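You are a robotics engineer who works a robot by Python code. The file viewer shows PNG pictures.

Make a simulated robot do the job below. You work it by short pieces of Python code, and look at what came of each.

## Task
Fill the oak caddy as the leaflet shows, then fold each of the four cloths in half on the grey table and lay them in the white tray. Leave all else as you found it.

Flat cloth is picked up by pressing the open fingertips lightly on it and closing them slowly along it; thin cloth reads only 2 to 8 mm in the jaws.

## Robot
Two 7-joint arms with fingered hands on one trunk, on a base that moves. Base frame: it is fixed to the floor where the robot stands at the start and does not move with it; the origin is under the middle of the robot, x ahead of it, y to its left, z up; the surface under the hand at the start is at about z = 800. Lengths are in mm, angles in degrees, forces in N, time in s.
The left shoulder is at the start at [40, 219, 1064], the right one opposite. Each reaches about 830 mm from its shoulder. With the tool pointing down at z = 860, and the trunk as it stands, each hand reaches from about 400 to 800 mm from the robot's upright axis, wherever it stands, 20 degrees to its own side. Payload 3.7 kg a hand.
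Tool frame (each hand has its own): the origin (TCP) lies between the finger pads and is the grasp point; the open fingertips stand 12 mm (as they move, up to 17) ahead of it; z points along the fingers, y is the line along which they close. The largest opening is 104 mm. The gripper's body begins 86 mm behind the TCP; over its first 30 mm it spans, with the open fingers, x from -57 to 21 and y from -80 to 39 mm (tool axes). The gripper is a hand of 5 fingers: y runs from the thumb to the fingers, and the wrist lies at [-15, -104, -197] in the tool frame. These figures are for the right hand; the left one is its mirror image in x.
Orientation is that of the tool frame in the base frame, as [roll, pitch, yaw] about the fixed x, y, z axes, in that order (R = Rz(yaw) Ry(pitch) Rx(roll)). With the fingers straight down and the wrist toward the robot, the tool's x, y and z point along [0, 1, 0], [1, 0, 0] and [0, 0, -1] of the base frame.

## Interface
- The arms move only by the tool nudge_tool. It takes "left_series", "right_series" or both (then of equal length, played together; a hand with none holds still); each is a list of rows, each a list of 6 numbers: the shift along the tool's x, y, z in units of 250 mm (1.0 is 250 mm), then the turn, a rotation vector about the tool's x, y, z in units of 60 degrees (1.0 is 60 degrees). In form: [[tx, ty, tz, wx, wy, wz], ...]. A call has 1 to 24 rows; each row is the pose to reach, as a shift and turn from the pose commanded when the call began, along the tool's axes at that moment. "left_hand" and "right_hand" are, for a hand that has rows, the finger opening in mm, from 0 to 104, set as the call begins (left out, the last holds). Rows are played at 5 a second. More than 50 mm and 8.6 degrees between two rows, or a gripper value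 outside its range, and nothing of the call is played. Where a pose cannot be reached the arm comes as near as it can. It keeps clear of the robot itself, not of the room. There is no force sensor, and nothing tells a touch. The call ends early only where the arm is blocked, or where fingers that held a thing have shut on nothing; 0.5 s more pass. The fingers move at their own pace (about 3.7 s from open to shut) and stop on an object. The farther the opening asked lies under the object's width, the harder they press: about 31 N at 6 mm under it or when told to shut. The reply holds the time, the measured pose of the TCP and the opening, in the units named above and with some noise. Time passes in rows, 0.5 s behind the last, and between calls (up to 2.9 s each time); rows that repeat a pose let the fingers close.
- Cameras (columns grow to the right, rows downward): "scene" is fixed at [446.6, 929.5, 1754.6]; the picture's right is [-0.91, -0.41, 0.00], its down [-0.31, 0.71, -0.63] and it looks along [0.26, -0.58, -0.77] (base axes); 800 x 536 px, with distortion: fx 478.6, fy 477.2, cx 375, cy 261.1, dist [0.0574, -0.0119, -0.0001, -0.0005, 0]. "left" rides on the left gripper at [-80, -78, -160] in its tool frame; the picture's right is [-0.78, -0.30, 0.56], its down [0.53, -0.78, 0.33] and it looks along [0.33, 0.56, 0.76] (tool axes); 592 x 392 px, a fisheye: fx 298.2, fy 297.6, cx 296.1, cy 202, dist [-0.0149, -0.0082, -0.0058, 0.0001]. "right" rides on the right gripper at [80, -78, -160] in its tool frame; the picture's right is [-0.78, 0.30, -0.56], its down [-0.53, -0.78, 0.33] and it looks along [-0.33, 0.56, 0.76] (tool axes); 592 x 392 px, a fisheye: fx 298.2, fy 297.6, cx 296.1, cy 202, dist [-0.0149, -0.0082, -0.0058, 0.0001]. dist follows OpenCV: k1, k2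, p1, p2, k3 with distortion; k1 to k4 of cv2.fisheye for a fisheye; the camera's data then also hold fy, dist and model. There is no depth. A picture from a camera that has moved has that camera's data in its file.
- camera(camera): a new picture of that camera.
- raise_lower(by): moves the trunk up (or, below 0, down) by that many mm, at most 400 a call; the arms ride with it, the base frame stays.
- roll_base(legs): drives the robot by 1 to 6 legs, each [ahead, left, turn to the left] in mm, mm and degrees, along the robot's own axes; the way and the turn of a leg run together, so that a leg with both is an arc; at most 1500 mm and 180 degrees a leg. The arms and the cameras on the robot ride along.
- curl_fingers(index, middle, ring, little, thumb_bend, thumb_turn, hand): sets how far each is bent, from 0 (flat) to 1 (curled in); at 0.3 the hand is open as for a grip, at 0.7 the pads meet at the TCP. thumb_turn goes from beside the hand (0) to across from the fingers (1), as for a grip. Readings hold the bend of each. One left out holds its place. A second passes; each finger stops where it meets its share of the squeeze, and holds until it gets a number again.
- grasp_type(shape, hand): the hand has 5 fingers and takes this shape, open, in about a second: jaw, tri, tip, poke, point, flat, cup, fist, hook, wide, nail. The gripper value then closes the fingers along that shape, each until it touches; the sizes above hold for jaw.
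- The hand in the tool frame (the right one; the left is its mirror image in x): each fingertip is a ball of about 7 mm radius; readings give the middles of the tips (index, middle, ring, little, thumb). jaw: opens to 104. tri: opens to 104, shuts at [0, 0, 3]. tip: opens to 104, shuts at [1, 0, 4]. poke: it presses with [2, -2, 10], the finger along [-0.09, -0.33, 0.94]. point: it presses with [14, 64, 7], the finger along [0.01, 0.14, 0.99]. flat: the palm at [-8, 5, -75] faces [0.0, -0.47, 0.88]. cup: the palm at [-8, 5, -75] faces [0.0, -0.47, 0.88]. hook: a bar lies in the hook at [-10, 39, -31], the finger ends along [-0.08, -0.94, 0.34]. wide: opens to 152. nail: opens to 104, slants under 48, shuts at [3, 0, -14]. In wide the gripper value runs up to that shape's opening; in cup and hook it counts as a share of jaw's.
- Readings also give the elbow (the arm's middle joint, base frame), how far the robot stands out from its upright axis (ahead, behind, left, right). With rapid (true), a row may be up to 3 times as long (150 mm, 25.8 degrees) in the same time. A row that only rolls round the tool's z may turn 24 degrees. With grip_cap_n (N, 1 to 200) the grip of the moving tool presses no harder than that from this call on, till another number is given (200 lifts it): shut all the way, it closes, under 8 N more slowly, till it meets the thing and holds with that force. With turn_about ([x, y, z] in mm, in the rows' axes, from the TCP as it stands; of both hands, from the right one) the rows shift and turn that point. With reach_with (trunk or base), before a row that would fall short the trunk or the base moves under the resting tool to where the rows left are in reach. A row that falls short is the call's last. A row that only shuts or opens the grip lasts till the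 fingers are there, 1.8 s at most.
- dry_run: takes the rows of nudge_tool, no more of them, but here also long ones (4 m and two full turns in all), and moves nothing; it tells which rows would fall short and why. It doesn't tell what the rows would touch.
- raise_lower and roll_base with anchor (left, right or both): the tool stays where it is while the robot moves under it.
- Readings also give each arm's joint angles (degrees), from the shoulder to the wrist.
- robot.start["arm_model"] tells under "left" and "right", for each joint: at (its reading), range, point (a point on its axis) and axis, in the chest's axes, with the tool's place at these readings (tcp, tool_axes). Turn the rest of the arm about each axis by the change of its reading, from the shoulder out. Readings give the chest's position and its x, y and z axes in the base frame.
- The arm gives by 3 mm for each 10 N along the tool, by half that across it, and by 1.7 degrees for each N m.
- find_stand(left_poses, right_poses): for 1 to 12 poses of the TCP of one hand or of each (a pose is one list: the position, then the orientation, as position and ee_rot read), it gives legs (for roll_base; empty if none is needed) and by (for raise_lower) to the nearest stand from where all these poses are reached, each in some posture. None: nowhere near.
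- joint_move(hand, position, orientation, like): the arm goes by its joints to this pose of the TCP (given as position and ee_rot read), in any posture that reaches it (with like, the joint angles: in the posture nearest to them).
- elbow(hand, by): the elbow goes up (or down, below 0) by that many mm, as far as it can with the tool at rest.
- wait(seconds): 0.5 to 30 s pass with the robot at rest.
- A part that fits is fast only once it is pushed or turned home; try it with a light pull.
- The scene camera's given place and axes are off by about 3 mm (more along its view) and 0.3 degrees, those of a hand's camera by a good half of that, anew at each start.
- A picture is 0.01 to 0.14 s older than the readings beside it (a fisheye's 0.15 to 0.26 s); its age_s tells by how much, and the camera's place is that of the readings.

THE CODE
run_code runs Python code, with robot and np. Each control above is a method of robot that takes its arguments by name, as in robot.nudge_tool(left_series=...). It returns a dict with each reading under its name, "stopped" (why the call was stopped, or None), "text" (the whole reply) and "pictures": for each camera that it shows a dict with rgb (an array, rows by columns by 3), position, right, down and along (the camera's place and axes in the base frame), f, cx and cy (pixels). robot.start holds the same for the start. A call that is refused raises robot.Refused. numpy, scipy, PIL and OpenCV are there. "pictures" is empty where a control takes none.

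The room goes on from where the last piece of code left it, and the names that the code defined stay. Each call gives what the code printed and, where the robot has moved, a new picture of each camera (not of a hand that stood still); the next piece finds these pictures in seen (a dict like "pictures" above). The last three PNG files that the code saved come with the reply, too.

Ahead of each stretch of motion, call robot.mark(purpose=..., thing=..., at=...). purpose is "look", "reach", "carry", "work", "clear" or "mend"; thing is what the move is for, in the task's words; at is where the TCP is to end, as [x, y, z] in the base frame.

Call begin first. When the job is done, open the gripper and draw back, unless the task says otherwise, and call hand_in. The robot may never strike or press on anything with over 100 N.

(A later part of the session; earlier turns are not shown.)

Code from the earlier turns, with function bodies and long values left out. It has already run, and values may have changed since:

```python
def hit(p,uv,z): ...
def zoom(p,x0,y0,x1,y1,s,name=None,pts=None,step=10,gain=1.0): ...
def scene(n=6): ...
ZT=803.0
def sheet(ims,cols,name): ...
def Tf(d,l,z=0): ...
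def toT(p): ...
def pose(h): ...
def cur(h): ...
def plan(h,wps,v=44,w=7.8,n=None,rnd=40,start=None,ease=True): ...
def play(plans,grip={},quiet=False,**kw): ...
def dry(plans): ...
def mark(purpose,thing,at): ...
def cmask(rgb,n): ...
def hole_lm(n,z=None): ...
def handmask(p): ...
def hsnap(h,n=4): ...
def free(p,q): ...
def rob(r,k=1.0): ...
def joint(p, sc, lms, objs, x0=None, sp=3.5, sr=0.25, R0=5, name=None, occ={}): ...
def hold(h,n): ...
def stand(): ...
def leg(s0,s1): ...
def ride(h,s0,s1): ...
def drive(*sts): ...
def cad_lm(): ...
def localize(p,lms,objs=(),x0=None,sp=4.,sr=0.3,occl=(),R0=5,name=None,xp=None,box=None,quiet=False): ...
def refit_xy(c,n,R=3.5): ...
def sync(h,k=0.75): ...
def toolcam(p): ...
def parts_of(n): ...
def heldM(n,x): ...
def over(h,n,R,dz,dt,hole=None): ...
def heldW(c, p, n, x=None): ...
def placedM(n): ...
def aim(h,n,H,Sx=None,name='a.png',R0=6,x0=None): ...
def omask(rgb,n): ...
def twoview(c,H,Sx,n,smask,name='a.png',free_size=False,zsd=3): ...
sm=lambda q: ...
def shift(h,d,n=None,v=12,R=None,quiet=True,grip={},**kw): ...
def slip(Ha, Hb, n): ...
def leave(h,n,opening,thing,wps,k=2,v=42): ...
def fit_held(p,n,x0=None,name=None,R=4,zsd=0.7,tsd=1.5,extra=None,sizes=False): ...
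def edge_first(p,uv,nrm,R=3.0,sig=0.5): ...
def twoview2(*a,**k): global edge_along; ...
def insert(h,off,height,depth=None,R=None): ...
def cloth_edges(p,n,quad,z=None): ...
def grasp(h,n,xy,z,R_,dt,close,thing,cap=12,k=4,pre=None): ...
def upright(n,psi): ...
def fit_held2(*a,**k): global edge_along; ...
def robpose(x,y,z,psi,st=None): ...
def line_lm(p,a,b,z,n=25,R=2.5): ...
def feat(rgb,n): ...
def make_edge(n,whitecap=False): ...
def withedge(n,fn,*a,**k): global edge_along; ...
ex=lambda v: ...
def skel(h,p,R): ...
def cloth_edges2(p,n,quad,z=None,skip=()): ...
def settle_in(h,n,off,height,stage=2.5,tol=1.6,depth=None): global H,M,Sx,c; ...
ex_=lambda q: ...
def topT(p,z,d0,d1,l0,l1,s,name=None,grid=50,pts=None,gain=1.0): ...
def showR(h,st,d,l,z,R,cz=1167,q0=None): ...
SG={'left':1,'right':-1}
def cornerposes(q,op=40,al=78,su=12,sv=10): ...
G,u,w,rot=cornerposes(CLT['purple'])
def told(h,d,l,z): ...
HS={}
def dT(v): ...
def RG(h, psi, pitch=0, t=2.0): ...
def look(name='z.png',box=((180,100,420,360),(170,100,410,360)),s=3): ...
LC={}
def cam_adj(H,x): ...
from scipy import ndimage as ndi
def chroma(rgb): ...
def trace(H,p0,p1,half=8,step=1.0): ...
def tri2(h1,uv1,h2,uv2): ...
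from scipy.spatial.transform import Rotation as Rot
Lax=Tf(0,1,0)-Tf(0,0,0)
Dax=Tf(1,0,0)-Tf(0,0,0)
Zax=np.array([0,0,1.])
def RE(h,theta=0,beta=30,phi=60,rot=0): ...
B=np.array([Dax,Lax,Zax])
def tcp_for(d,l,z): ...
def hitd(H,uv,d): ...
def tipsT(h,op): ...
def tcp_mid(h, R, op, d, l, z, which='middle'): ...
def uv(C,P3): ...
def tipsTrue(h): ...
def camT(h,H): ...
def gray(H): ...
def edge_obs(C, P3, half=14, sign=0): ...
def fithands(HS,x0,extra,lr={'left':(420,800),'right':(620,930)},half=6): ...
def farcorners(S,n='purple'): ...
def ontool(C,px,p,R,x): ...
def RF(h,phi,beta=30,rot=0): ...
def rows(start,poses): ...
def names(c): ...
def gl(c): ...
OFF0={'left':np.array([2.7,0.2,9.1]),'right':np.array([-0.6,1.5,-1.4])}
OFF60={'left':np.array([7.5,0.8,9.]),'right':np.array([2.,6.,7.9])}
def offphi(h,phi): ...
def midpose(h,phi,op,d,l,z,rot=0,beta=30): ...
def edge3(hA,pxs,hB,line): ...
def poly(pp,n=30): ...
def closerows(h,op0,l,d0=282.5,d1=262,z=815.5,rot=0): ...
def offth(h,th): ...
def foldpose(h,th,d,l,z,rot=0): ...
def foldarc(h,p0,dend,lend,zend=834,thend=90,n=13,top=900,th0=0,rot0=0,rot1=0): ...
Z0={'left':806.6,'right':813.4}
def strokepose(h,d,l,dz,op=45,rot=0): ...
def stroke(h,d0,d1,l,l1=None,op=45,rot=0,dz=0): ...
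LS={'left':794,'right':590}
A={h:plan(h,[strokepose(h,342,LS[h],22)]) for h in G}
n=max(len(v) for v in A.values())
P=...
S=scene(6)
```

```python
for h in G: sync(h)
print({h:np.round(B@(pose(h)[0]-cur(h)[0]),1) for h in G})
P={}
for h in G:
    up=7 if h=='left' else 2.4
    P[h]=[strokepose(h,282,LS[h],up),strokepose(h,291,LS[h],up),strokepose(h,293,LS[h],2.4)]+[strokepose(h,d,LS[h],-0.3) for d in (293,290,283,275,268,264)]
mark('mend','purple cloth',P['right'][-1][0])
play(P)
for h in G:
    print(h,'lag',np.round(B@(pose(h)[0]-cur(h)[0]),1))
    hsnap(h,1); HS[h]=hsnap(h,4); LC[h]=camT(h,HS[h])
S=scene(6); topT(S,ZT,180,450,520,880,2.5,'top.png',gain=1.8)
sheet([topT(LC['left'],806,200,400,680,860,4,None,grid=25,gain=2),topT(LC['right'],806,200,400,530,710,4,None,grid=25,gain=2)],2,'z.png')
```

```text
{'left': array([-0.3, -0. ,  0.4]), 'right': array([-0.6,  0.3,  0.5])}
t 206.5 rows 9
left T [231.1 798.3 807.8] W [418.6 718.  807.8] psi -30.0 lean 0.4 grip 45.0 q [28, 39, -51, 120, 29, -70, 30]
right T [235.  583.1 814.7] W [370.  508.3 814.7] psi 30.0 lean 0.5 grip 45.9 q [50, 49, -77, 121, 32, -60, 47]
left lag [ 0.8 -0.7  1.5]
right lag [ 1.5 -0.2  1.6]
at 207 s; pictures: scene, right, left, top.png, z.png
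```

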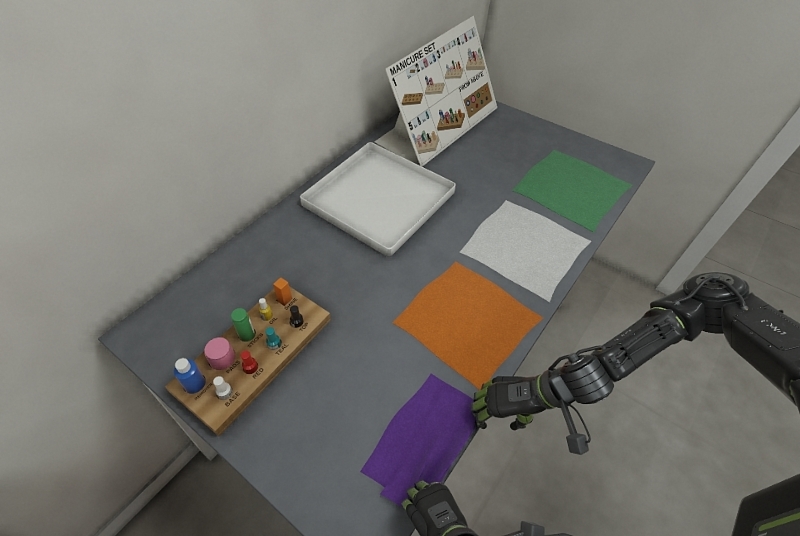

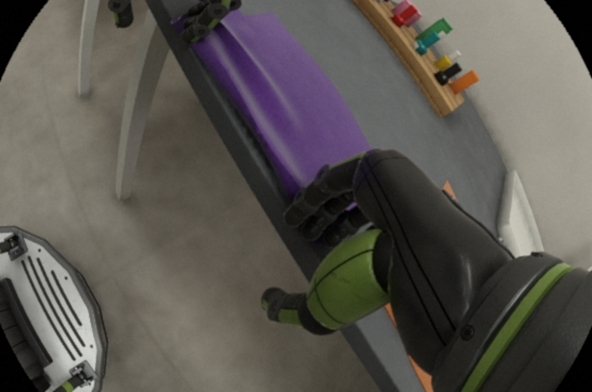

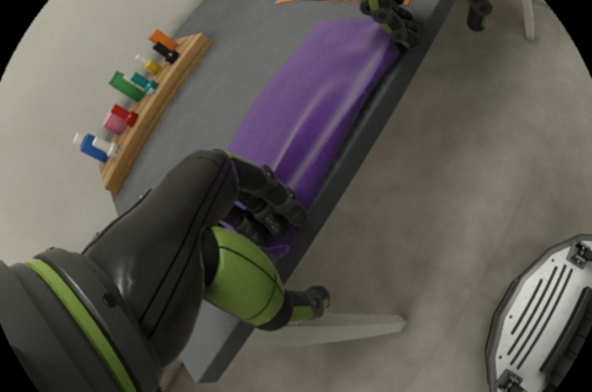

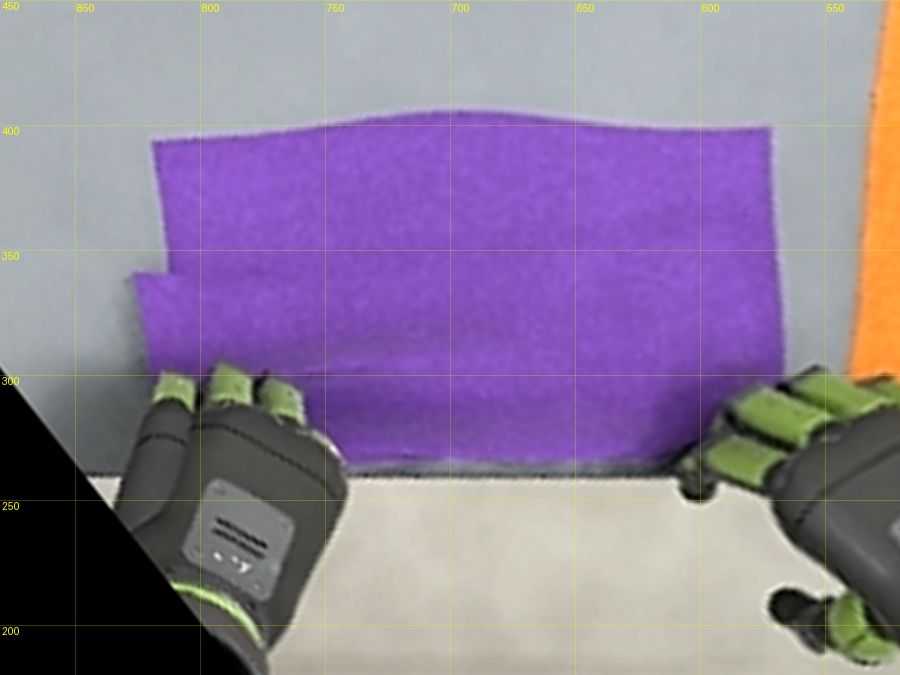

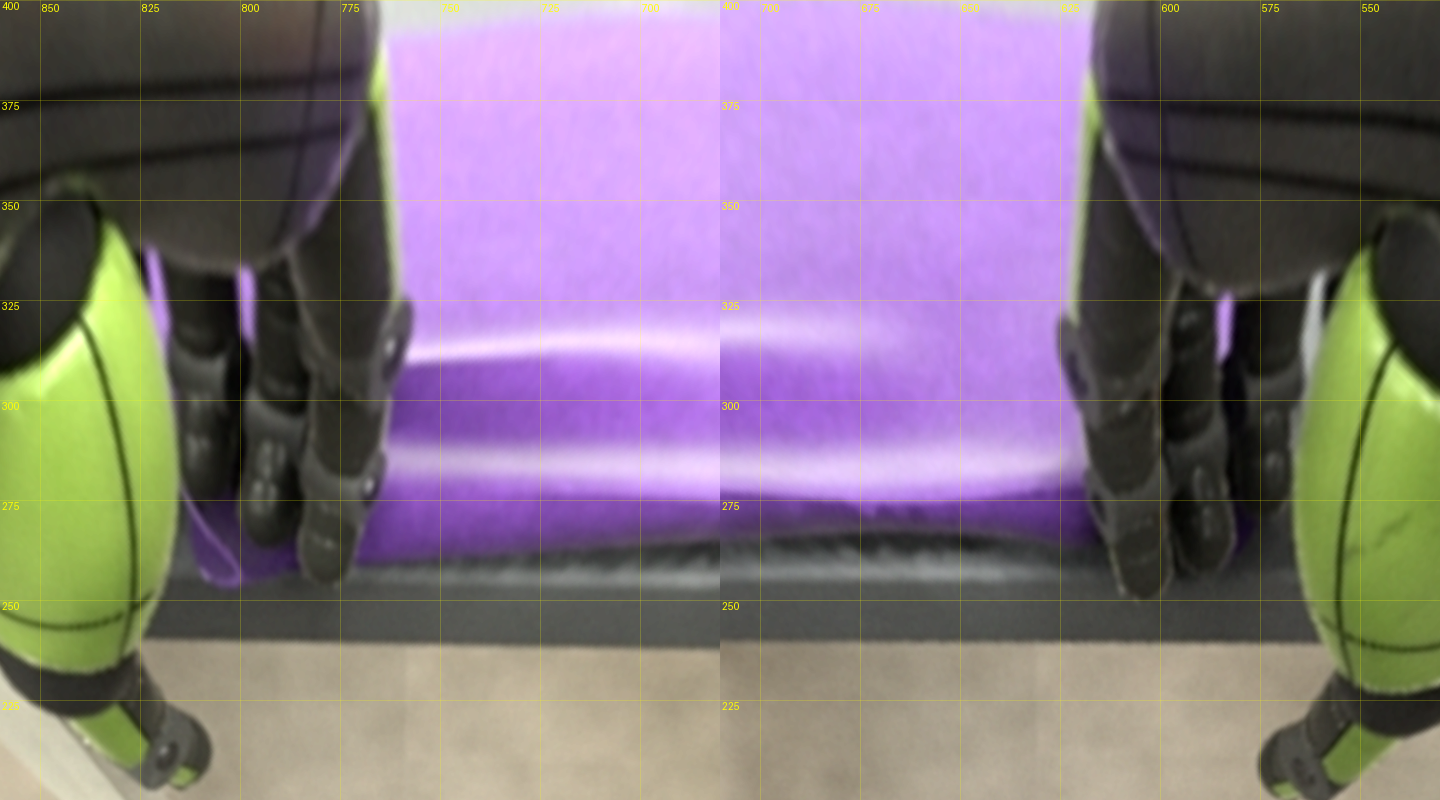

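```python
P={h:[strokepose(h,264,LS[h],8),strokepose(h,268,LS[h],22),strokepose(h,290,LS[h],38),strokepose(h,330,LS[h],44),strokepose(h,362,LS[h],42)] for h in G}
mark('mend','purple cloth',P['right'][-1][0])
play(P)
for h in G:
    print(h,'lag',np.round(B@(pose(h)[0]-cur(h)[0]),1))
    hsnap(h,1); HS[h]=hsnap(h,6); LC[h]=camT(h,HS[h])
S=scene(8); topT(S,ZT,200,450,520,880,3.5,'top.png',gain=2.2)
zoom(HS['left'],230,0,530,380,3,'zl.png',gain=2,step=20);zoom(HS['right'],60,0,360,380,3,'zr.png',gain=2,step=20)
```

```text
t 208.5 rows 5
left T [328.3 798.5 849.1] W [512.9 694.5 849.1] psi -30.0 lean 0.1 grip 44.7 q [42, 32, -48, 103, 40, -72, 20]
right T [330.6 583.  856.4] W [462.7 484.9 856.4] psi 30.1 lean 0.3 grip 45.3 q [60, 42, -72, 104, 49, -59, 33]
left lag [ 0.  -0.5  0.5]
right lag [-0.9 -0.3  1. ]
at 208 s; pictures: scene, right, left, top.png, zl.png, zr.png
```

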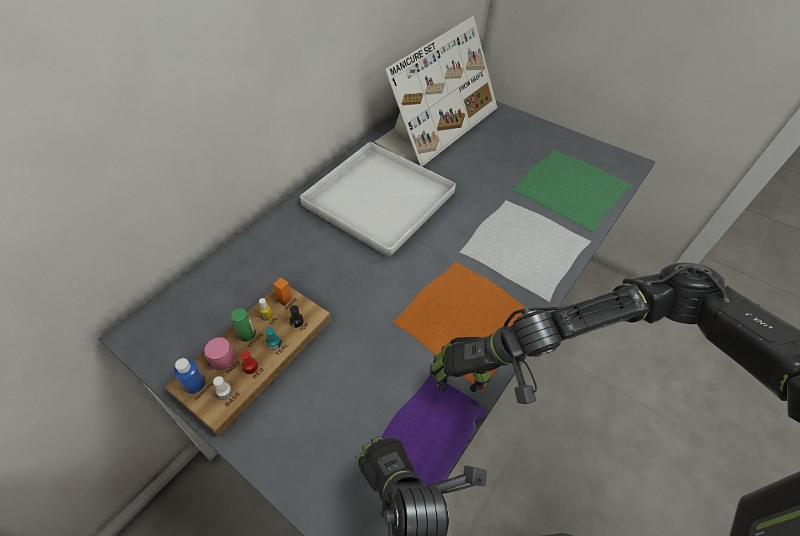

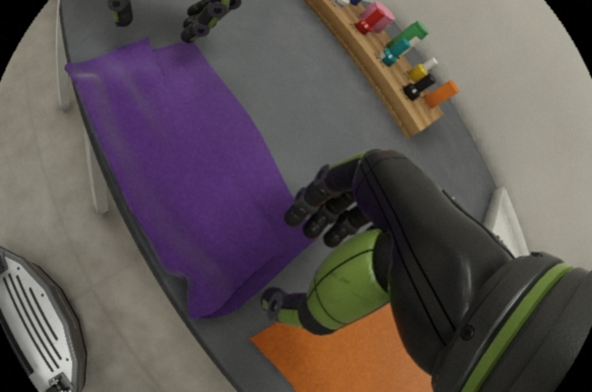

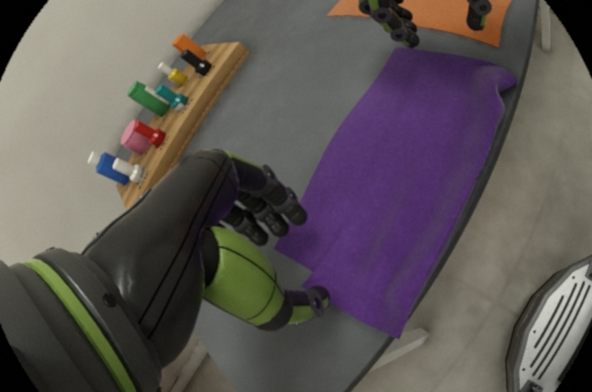

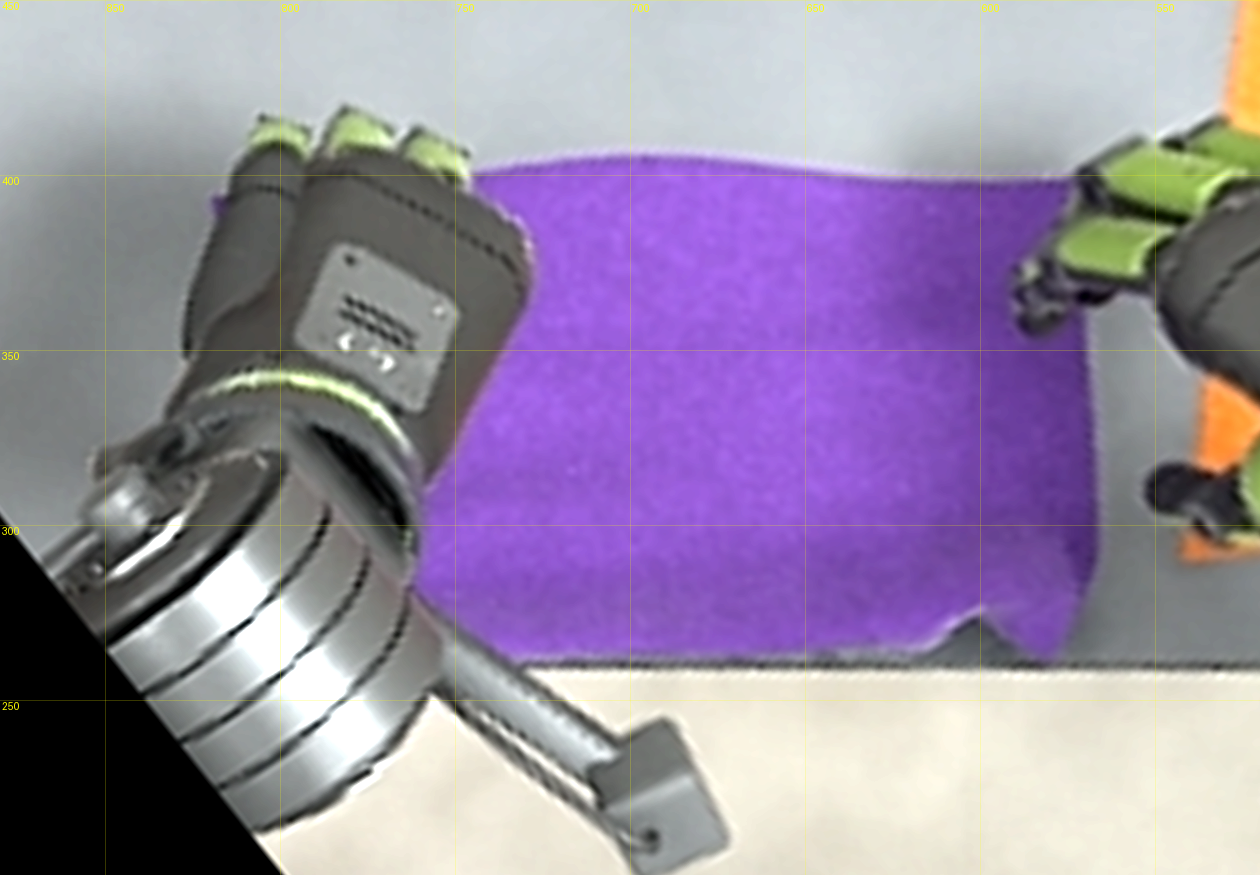

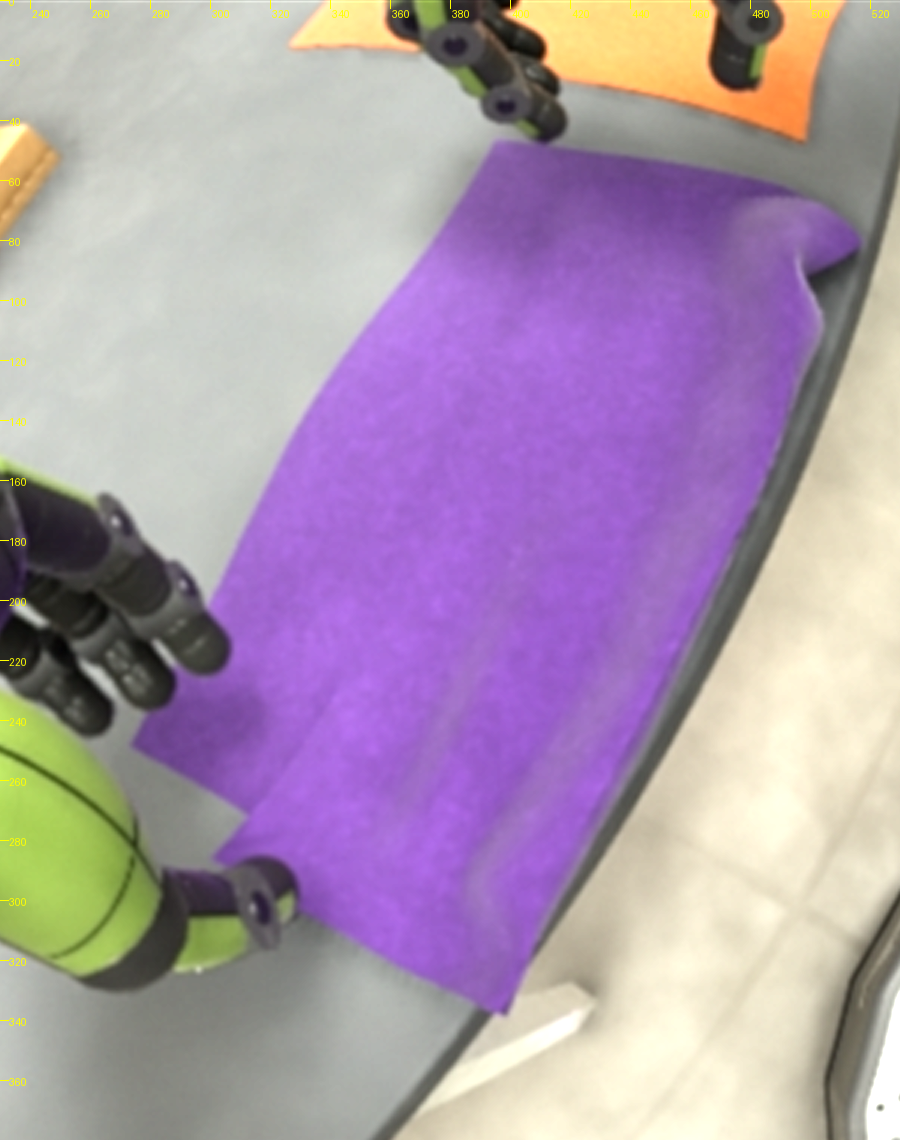

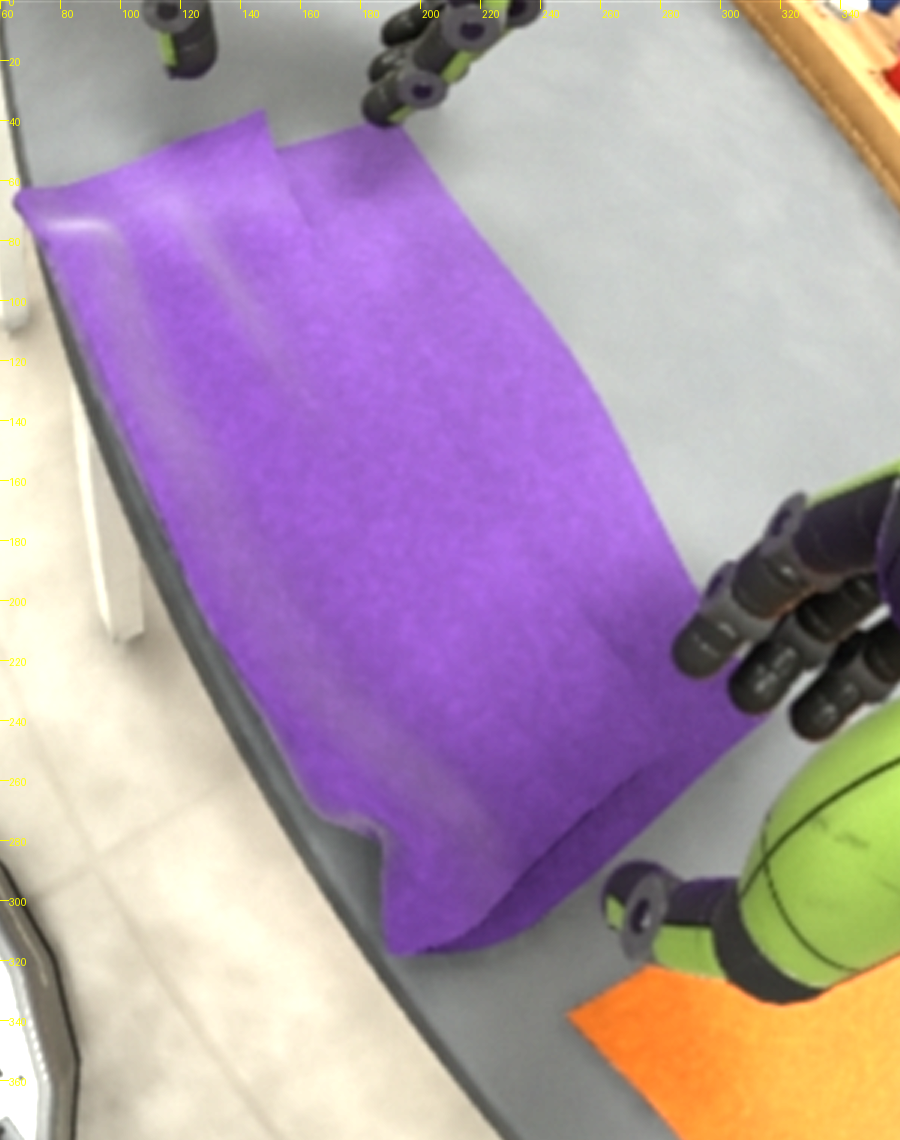

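```python
OFF=dict(OFF0)
print(tri2('left',(302,286),'right',(148,36.5)), tri2('left',(274,248),'right',(193,41)))
print(np.round(toT(hit(LC['right'],(281,250),807)),1), np.round(toT(hit(LC['right'],(255,203),807)),1), np.round(toT(hit(LC['left'],(342,228),807)),1))
def enh(H,s1=1.2,s2=10,k=5):
    g=H['rgb'].astype(float)[...,[0,2]].mean(2); e=ndi.gaussian_filter(g,s1)-ndi.gaussian_filter(g,s2); e=np.clip(128+k*e*100/(ndi.gaussian_filter(g,s2)+20),0,255)
    K=dict(H); K['rgb']=np.repeat(e[...,None],3,2).astype(np.uint8); return K
sheet([topT(enh(LC['left'],0.8,3,14),806,240,420,680,860,4,None,grid=25),topT(enh(LC['right'],0.8,3,14),806,240,420,530,710,4,None,grid=25)],2,'z.png')
```

```text
(array([345.1, 826. , 812. ]), np.float64(0.1)) (array([399.5, 818.8, 801.7]), np.float64(0.2))
[358.2 583.9 807. ] [360.9 628.7 807. ] [345.4 769.2 807. ]
at 208 s; pictures: z.png
```

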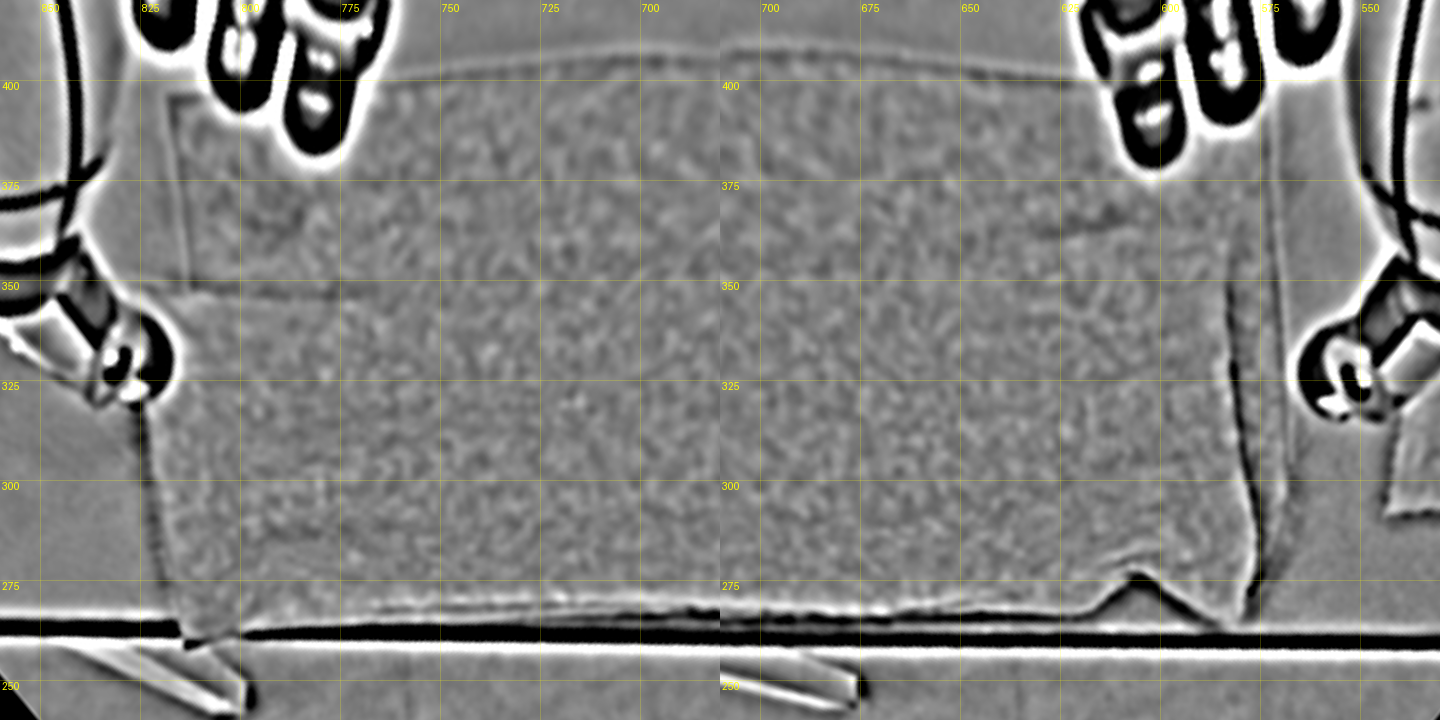

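```python
P={}
for h,(d0,l0,d1,l1) in (('left',(330,797,387,789)),('right',(350,608,390,598))):
    n=6; fs=[0.5*(i/n)+0.5*(0.5-0.5*np.cos(np.pi*i/n)) for i in range(n+1)]
    dz=0.9 if h=='left' else 0.4
    P[h]=[strokepose(h,d0+(362-d0)*0.45,l0,28),strokepose(h,d0+2,l0,14),strokepose(h,d0,l0,5)]+[strokepose(h,d0+(d1-d0)*f,l0+(l1-l0)*f,dz) for f in fs]+[strokepose(h,d1,l1,7),strokepose(h,d1-2,l1,22),strokepose(h,d1-14,l1,36)]
mark('mend','purple cloth',P['right'][-1][0])
play(P)
def survey(d0=240,d1=440,lc=696,cam=camT):
    global S
    for h in G: hsnap(h,1); HS[h]=hsnap(h,6); LC[h]=cam(h,HS[h])
    S=scene(6)
    a=[topT(LC['left'],806,d0,d1,lc-16,lc+164,4,None,grid=25,gain=2),topT(LC['right'],806,d0,d1,lc-164,lc+16,4,None,grid=25,gain=2)]
    sheet(a,2,'top.png')
    sheet([topT(enh(LC['left'],0.8,3,14),806,d0,d1,lc-16,lc+164,4,None,grid=25),topT(enh(LC['right'],0.8,3,14),806,d0,d1,lc-164,lc+16,4,None,grid=25)],2,'z.png')
survey()
```

```text
t 211.6 rows 13
left T [338.6 794.3 842.7] W [521.9 687.9 842.7] psi -29.9 lean 0.1 grip 44.4 q [43, 31, -49, 100, 40, -70, 20]
right T [344.7 590.1 849.4] W [478.1 488.3 849.4] psi 30.0 lean 0.1 grip 44.4 q [62, 40, -75, 99, 50, -58, 32]
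at 212 s; pictures: scene, right, left, top.png, z.png
```

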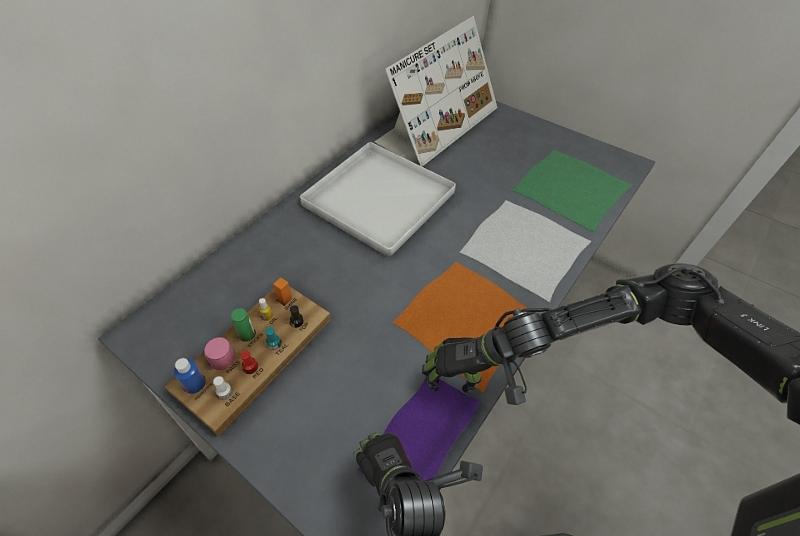

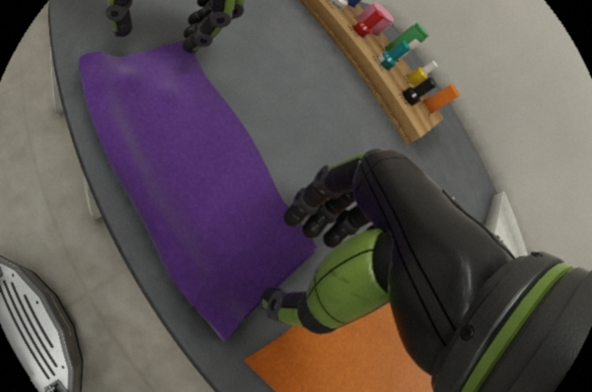

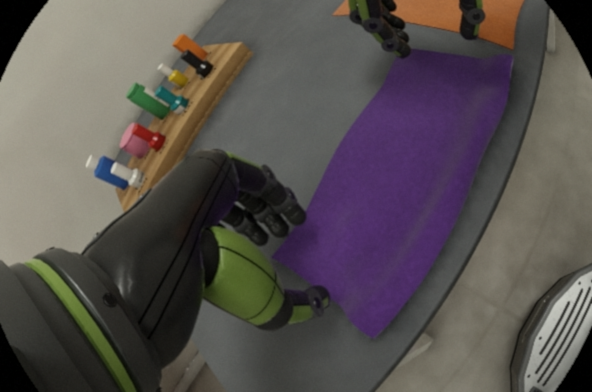

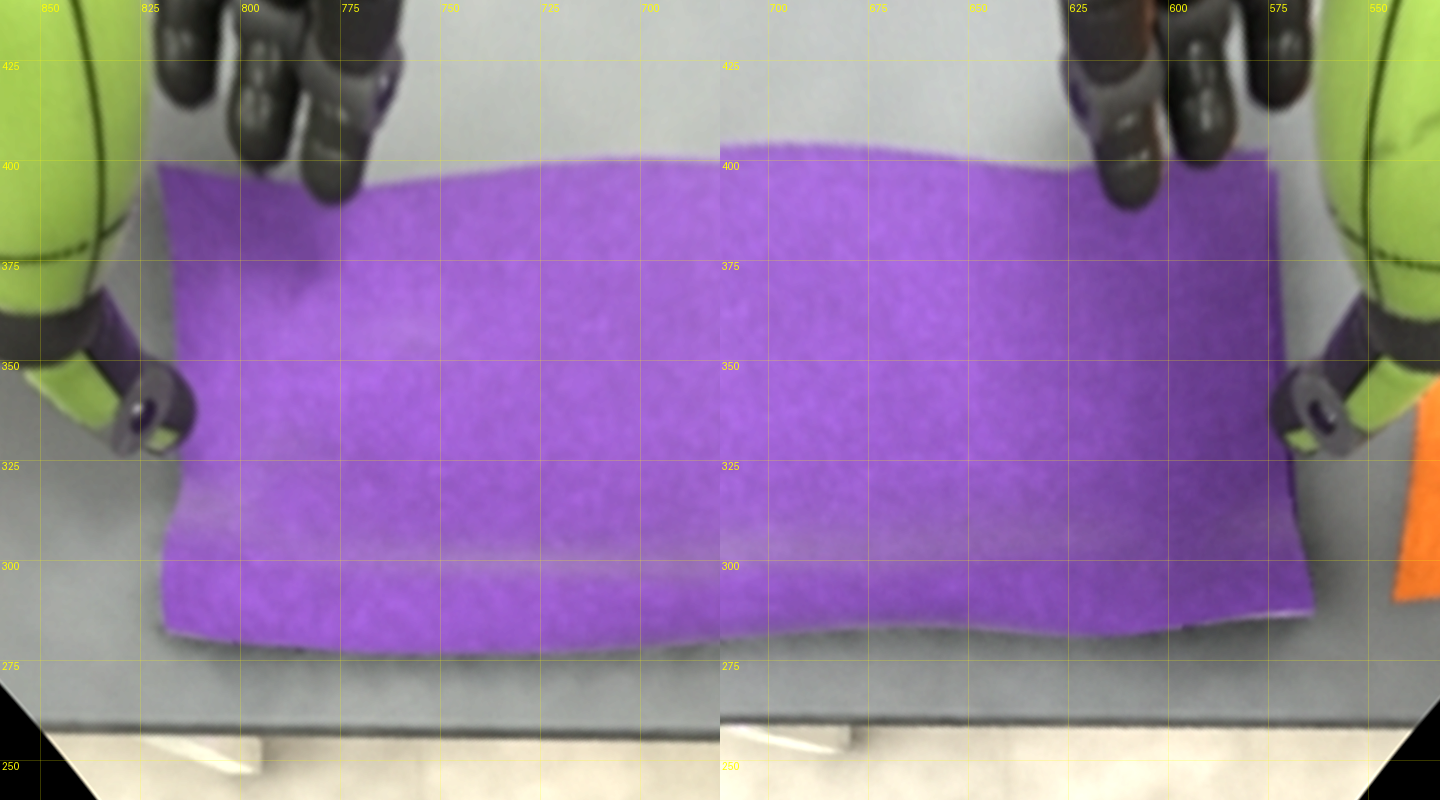

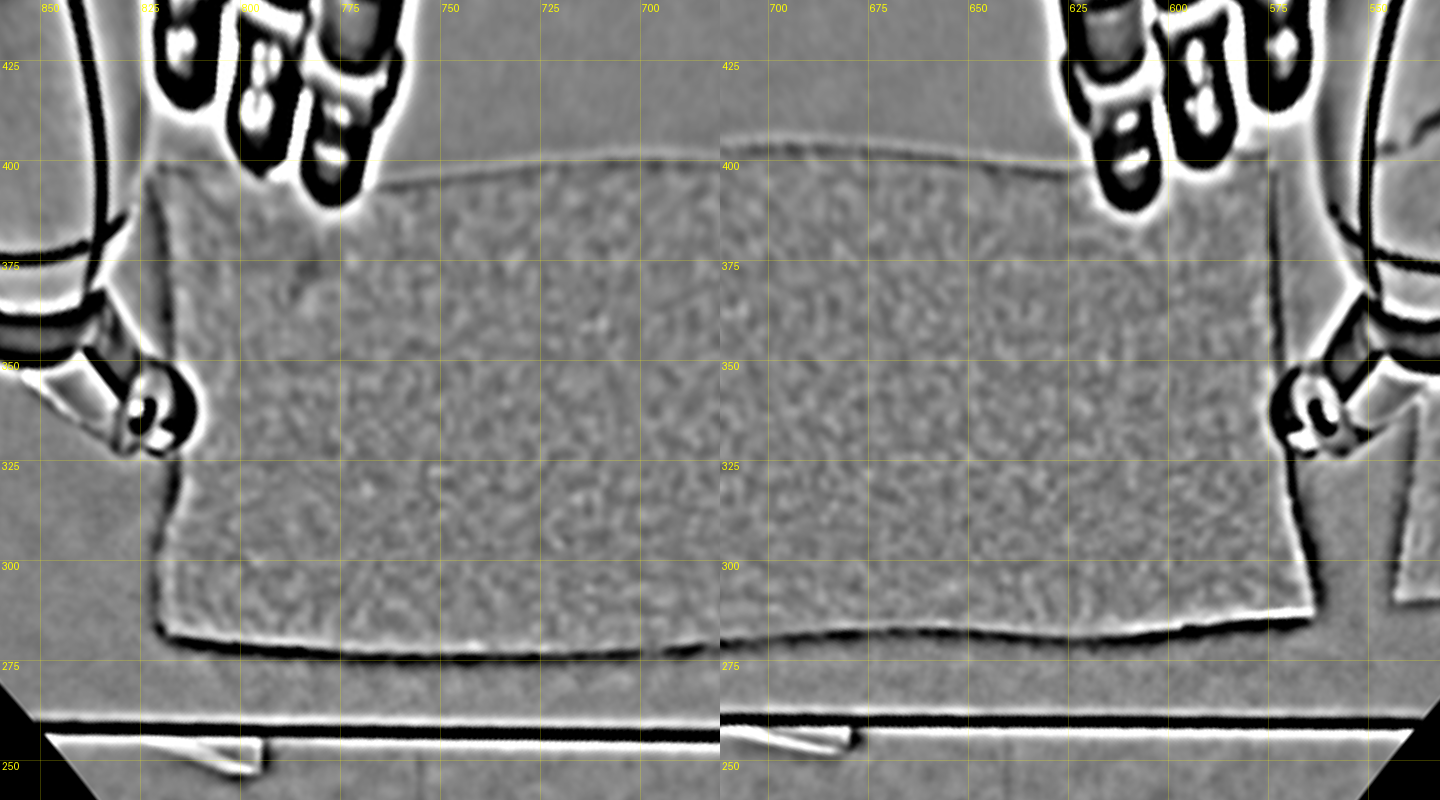

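```python
a=zoom(HS['left'],320,270,420,360,7,gain=2.2); b=zoom(HS['right'],65,20,165,110,7,gain=2.2)
c=zoom(HS['left'],440,25,540,115,7,gain=2.2); e=zoom(HS['right'],180,270,280,360,7,gain=2.2)
sheet([a,b,c,e],2,'z.png')
def hitl(H,px,l):
    o=toT(H['position']); q=toT(hit(H,px,700)); t=(l-o[1])/(q[1]-o[1]); return np.round(o+t*(q-o),1)
for px in ((80,64),(81,58),(86,54),(95,52),(104,53),(112,56),(122,56),(135,53),(150,50)):
    print(px,hitl(LC['right'],px,816))
for px in ((512,72),(513,58),(509,54),(500,56),(488,58),(470,57),(450,53)):
    print(px,hitl(LC['left'],px,568))
print(tri2('left',(373,339),'right',(80,63)), tri2('left',(513,57),'right',(225,341)))
```

```text
(80, 64) [284.5 816.  806.7]
(81, 58) [285.1 816.  814. ]
(86, 54) [289.8 816.  817.2]
(95, 52) [298.5 816.  816.6]
(104, 53) [307.7 816.  812.2]
(112, 56) [316.5 816.  805.5]
(122, 56) [327.3 816.  802.1]
(135, 53) [340.9 816.  802.2]
(150, 50) [357.1 816.  802.1]
(512, 72) [282.3 568.  794.9]
(513, 58) [280.5 568.  813.8]
(509, 54) [284.2 568.  817.3]
(500, 56) [293.4 568.  811.5]
(488, 58) [306.  568.  804.6]
(470, 57) [325.3 568.  799.7]
(450, 53) [346.8 568.  799.1]
(array([284. , 819.7, 803.9]), np.float64(1.4)) (array([283.4, 565. , 812.6]), np.float64(2.3))
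at 212 s; pictures: z.png
```

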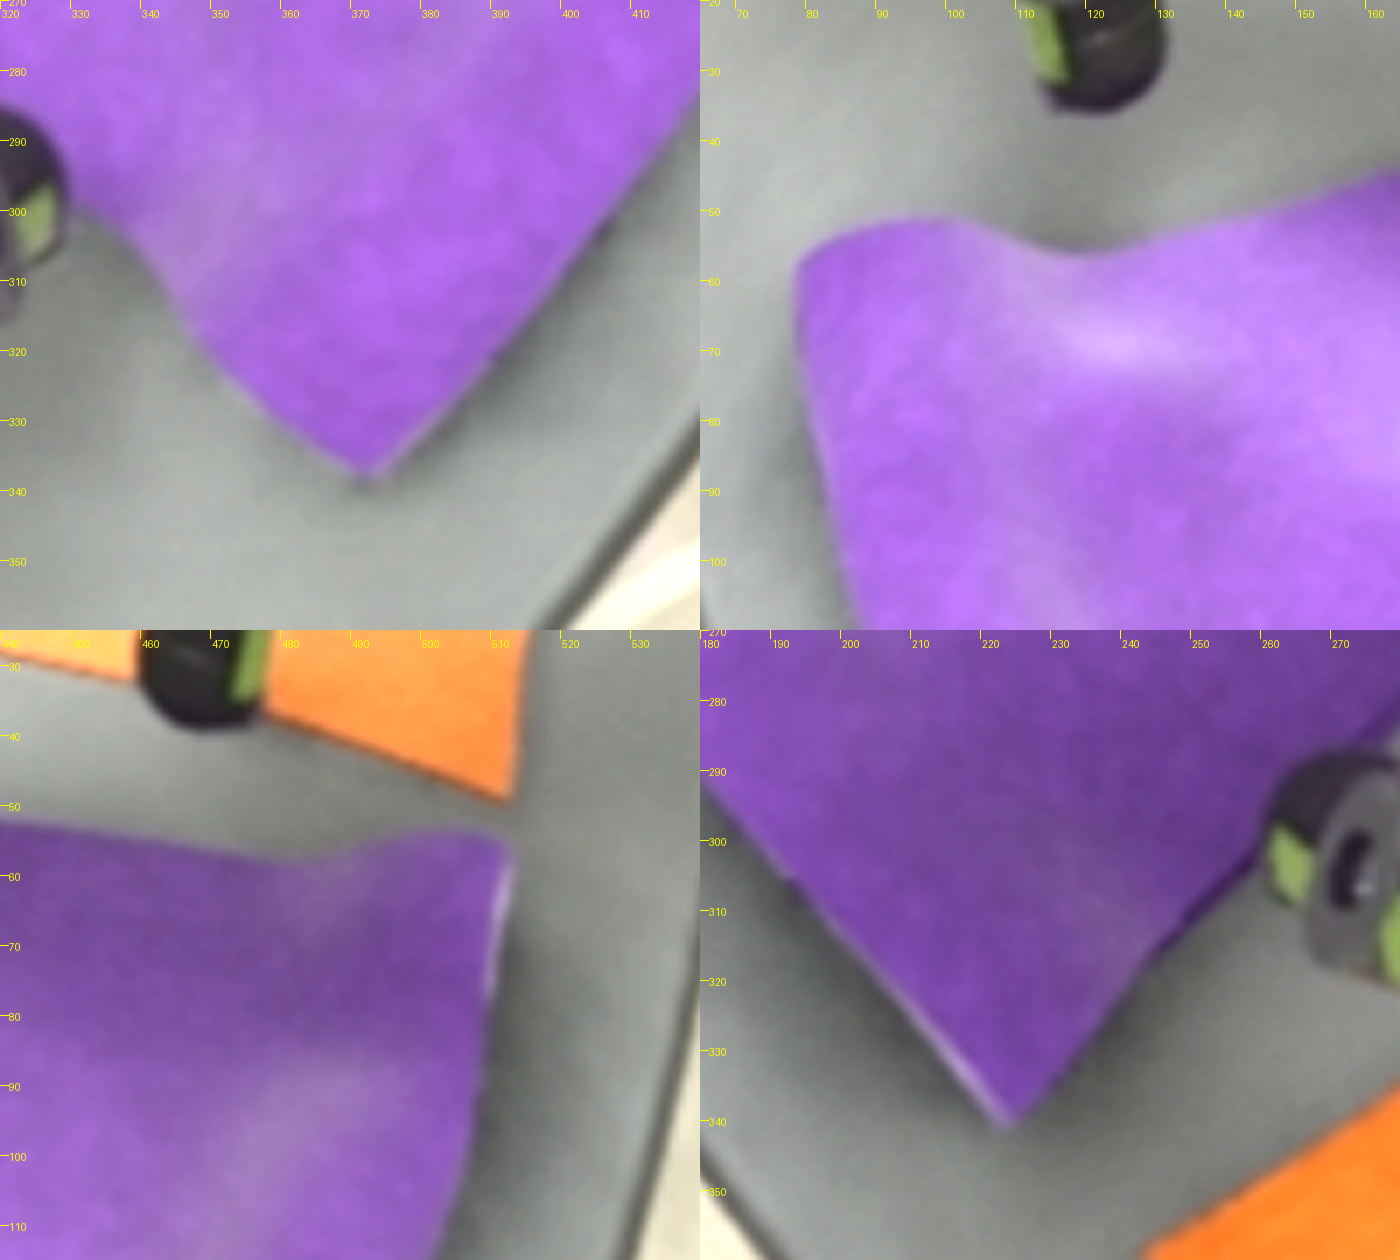

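```python
BETA=20
def looppose(h,op,dth,lth,dz,rot=0,phi=2,beta=BETA,zref=None):
    # pose by the thumb's true place; height as the told TCP height over the contact height
    R=RF(h,phi,beta,rot); o=OFF0[h]
    p=Tf(dth-o[0],lth-o[1],810)-R@tipsT(h,op)['thumb']; p[2]=(Z0[h] if zref is None else zref)+dz
    return (p,R)
def loopclose(h,op0,d0,d1,l,dz,rot=0):
    n=int(np.ceil(op0/5.6)); out=[]
    for i in range(n):
        op=max(0,op0-5.6*(i+1)); f=1-op/op0
        out.append(looppose(h,op,d0+(d1-d0)*f,l,dz,rot))
    return out
CR={'left':(282,817),'right':(283,567)}
P={}
for h in G:
    d,l=CR[h]; l=l-SG[h]*19; dz=0.9 if h=='left' else 0.4
    P[h]=plan(h,[looppose(h,45,d-13,l,26)],n=3,ease=False)+[looppose(h,45,d-13,l,z) for z in (13,5,dz)]
mark('reach','purple cloth',P['right'][-1][0])
play(P)
for h in G: print(h,'lag',np.round(B@(pose(h)[0]-cur(h)[0]),1))
look('z1.png',box=((230,170,410,350),(180,170,360,350)),s=4)
P={}
for h in G:
    d,l=CR[h]; l=l-SG[h]*19; dz=0.9 if h=='left' else 0.4
    P[h]=loopclose(h,45,d-13,d-5,l,dz)
mark('work','purple cloth',P['right'][-1][0])
play(P,{'left':0,'right':0})
for h in G: print(h,'lag',np.round(B@(pose(h)[0]-cur(h)[0]),1))
look('z2.png',box=((230,170,410,350),(180,170,360,350)),s=4)
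sheet([zoom(HS['right'],60,0,200,110,5,gain=2),zoom(HS['left'],400,0,540,110,5,gain=2)],2,'z3.png')
```

```text
t 213.2 rows 6
left T [293.8 787.3 808.1] W [476.7 692.  808.1] psi -20.0 lean 2.1 grip 44.4 q [33, 31, -51, 110, 23, -72, 36]
right T [297.5 593.9 815.1] W [433.2 503.5 815.1] psi 20.2 lean 1.9 grip 44.4 q [52, 41, -75, 110, 31, -63, 52]
left lag [-0.6 -0.3  0.6]
right lag [-1.2 -0.9  1.3]
t 215.4 rows 9
left T [280.7 794.3 808.3] W [465.7 702.  808.3] psi -20.0 lean 2.1 grip 0.0 q [31, 33, -50, 112, 23, -72, 36]
right T [284.3 586.6 815.4] W [418.6 499.7 815.4] psi 20.2 lean 2.0 grip 0.0 q [51, 43, -74, 113, 30, -63, 53]
left lag [-0.6 -1.   0.8]
right lag [-1.3 -0.4  1.6]
at 216 s; pictures: scene, right, left, z1.png, z2.png, z3.png
```

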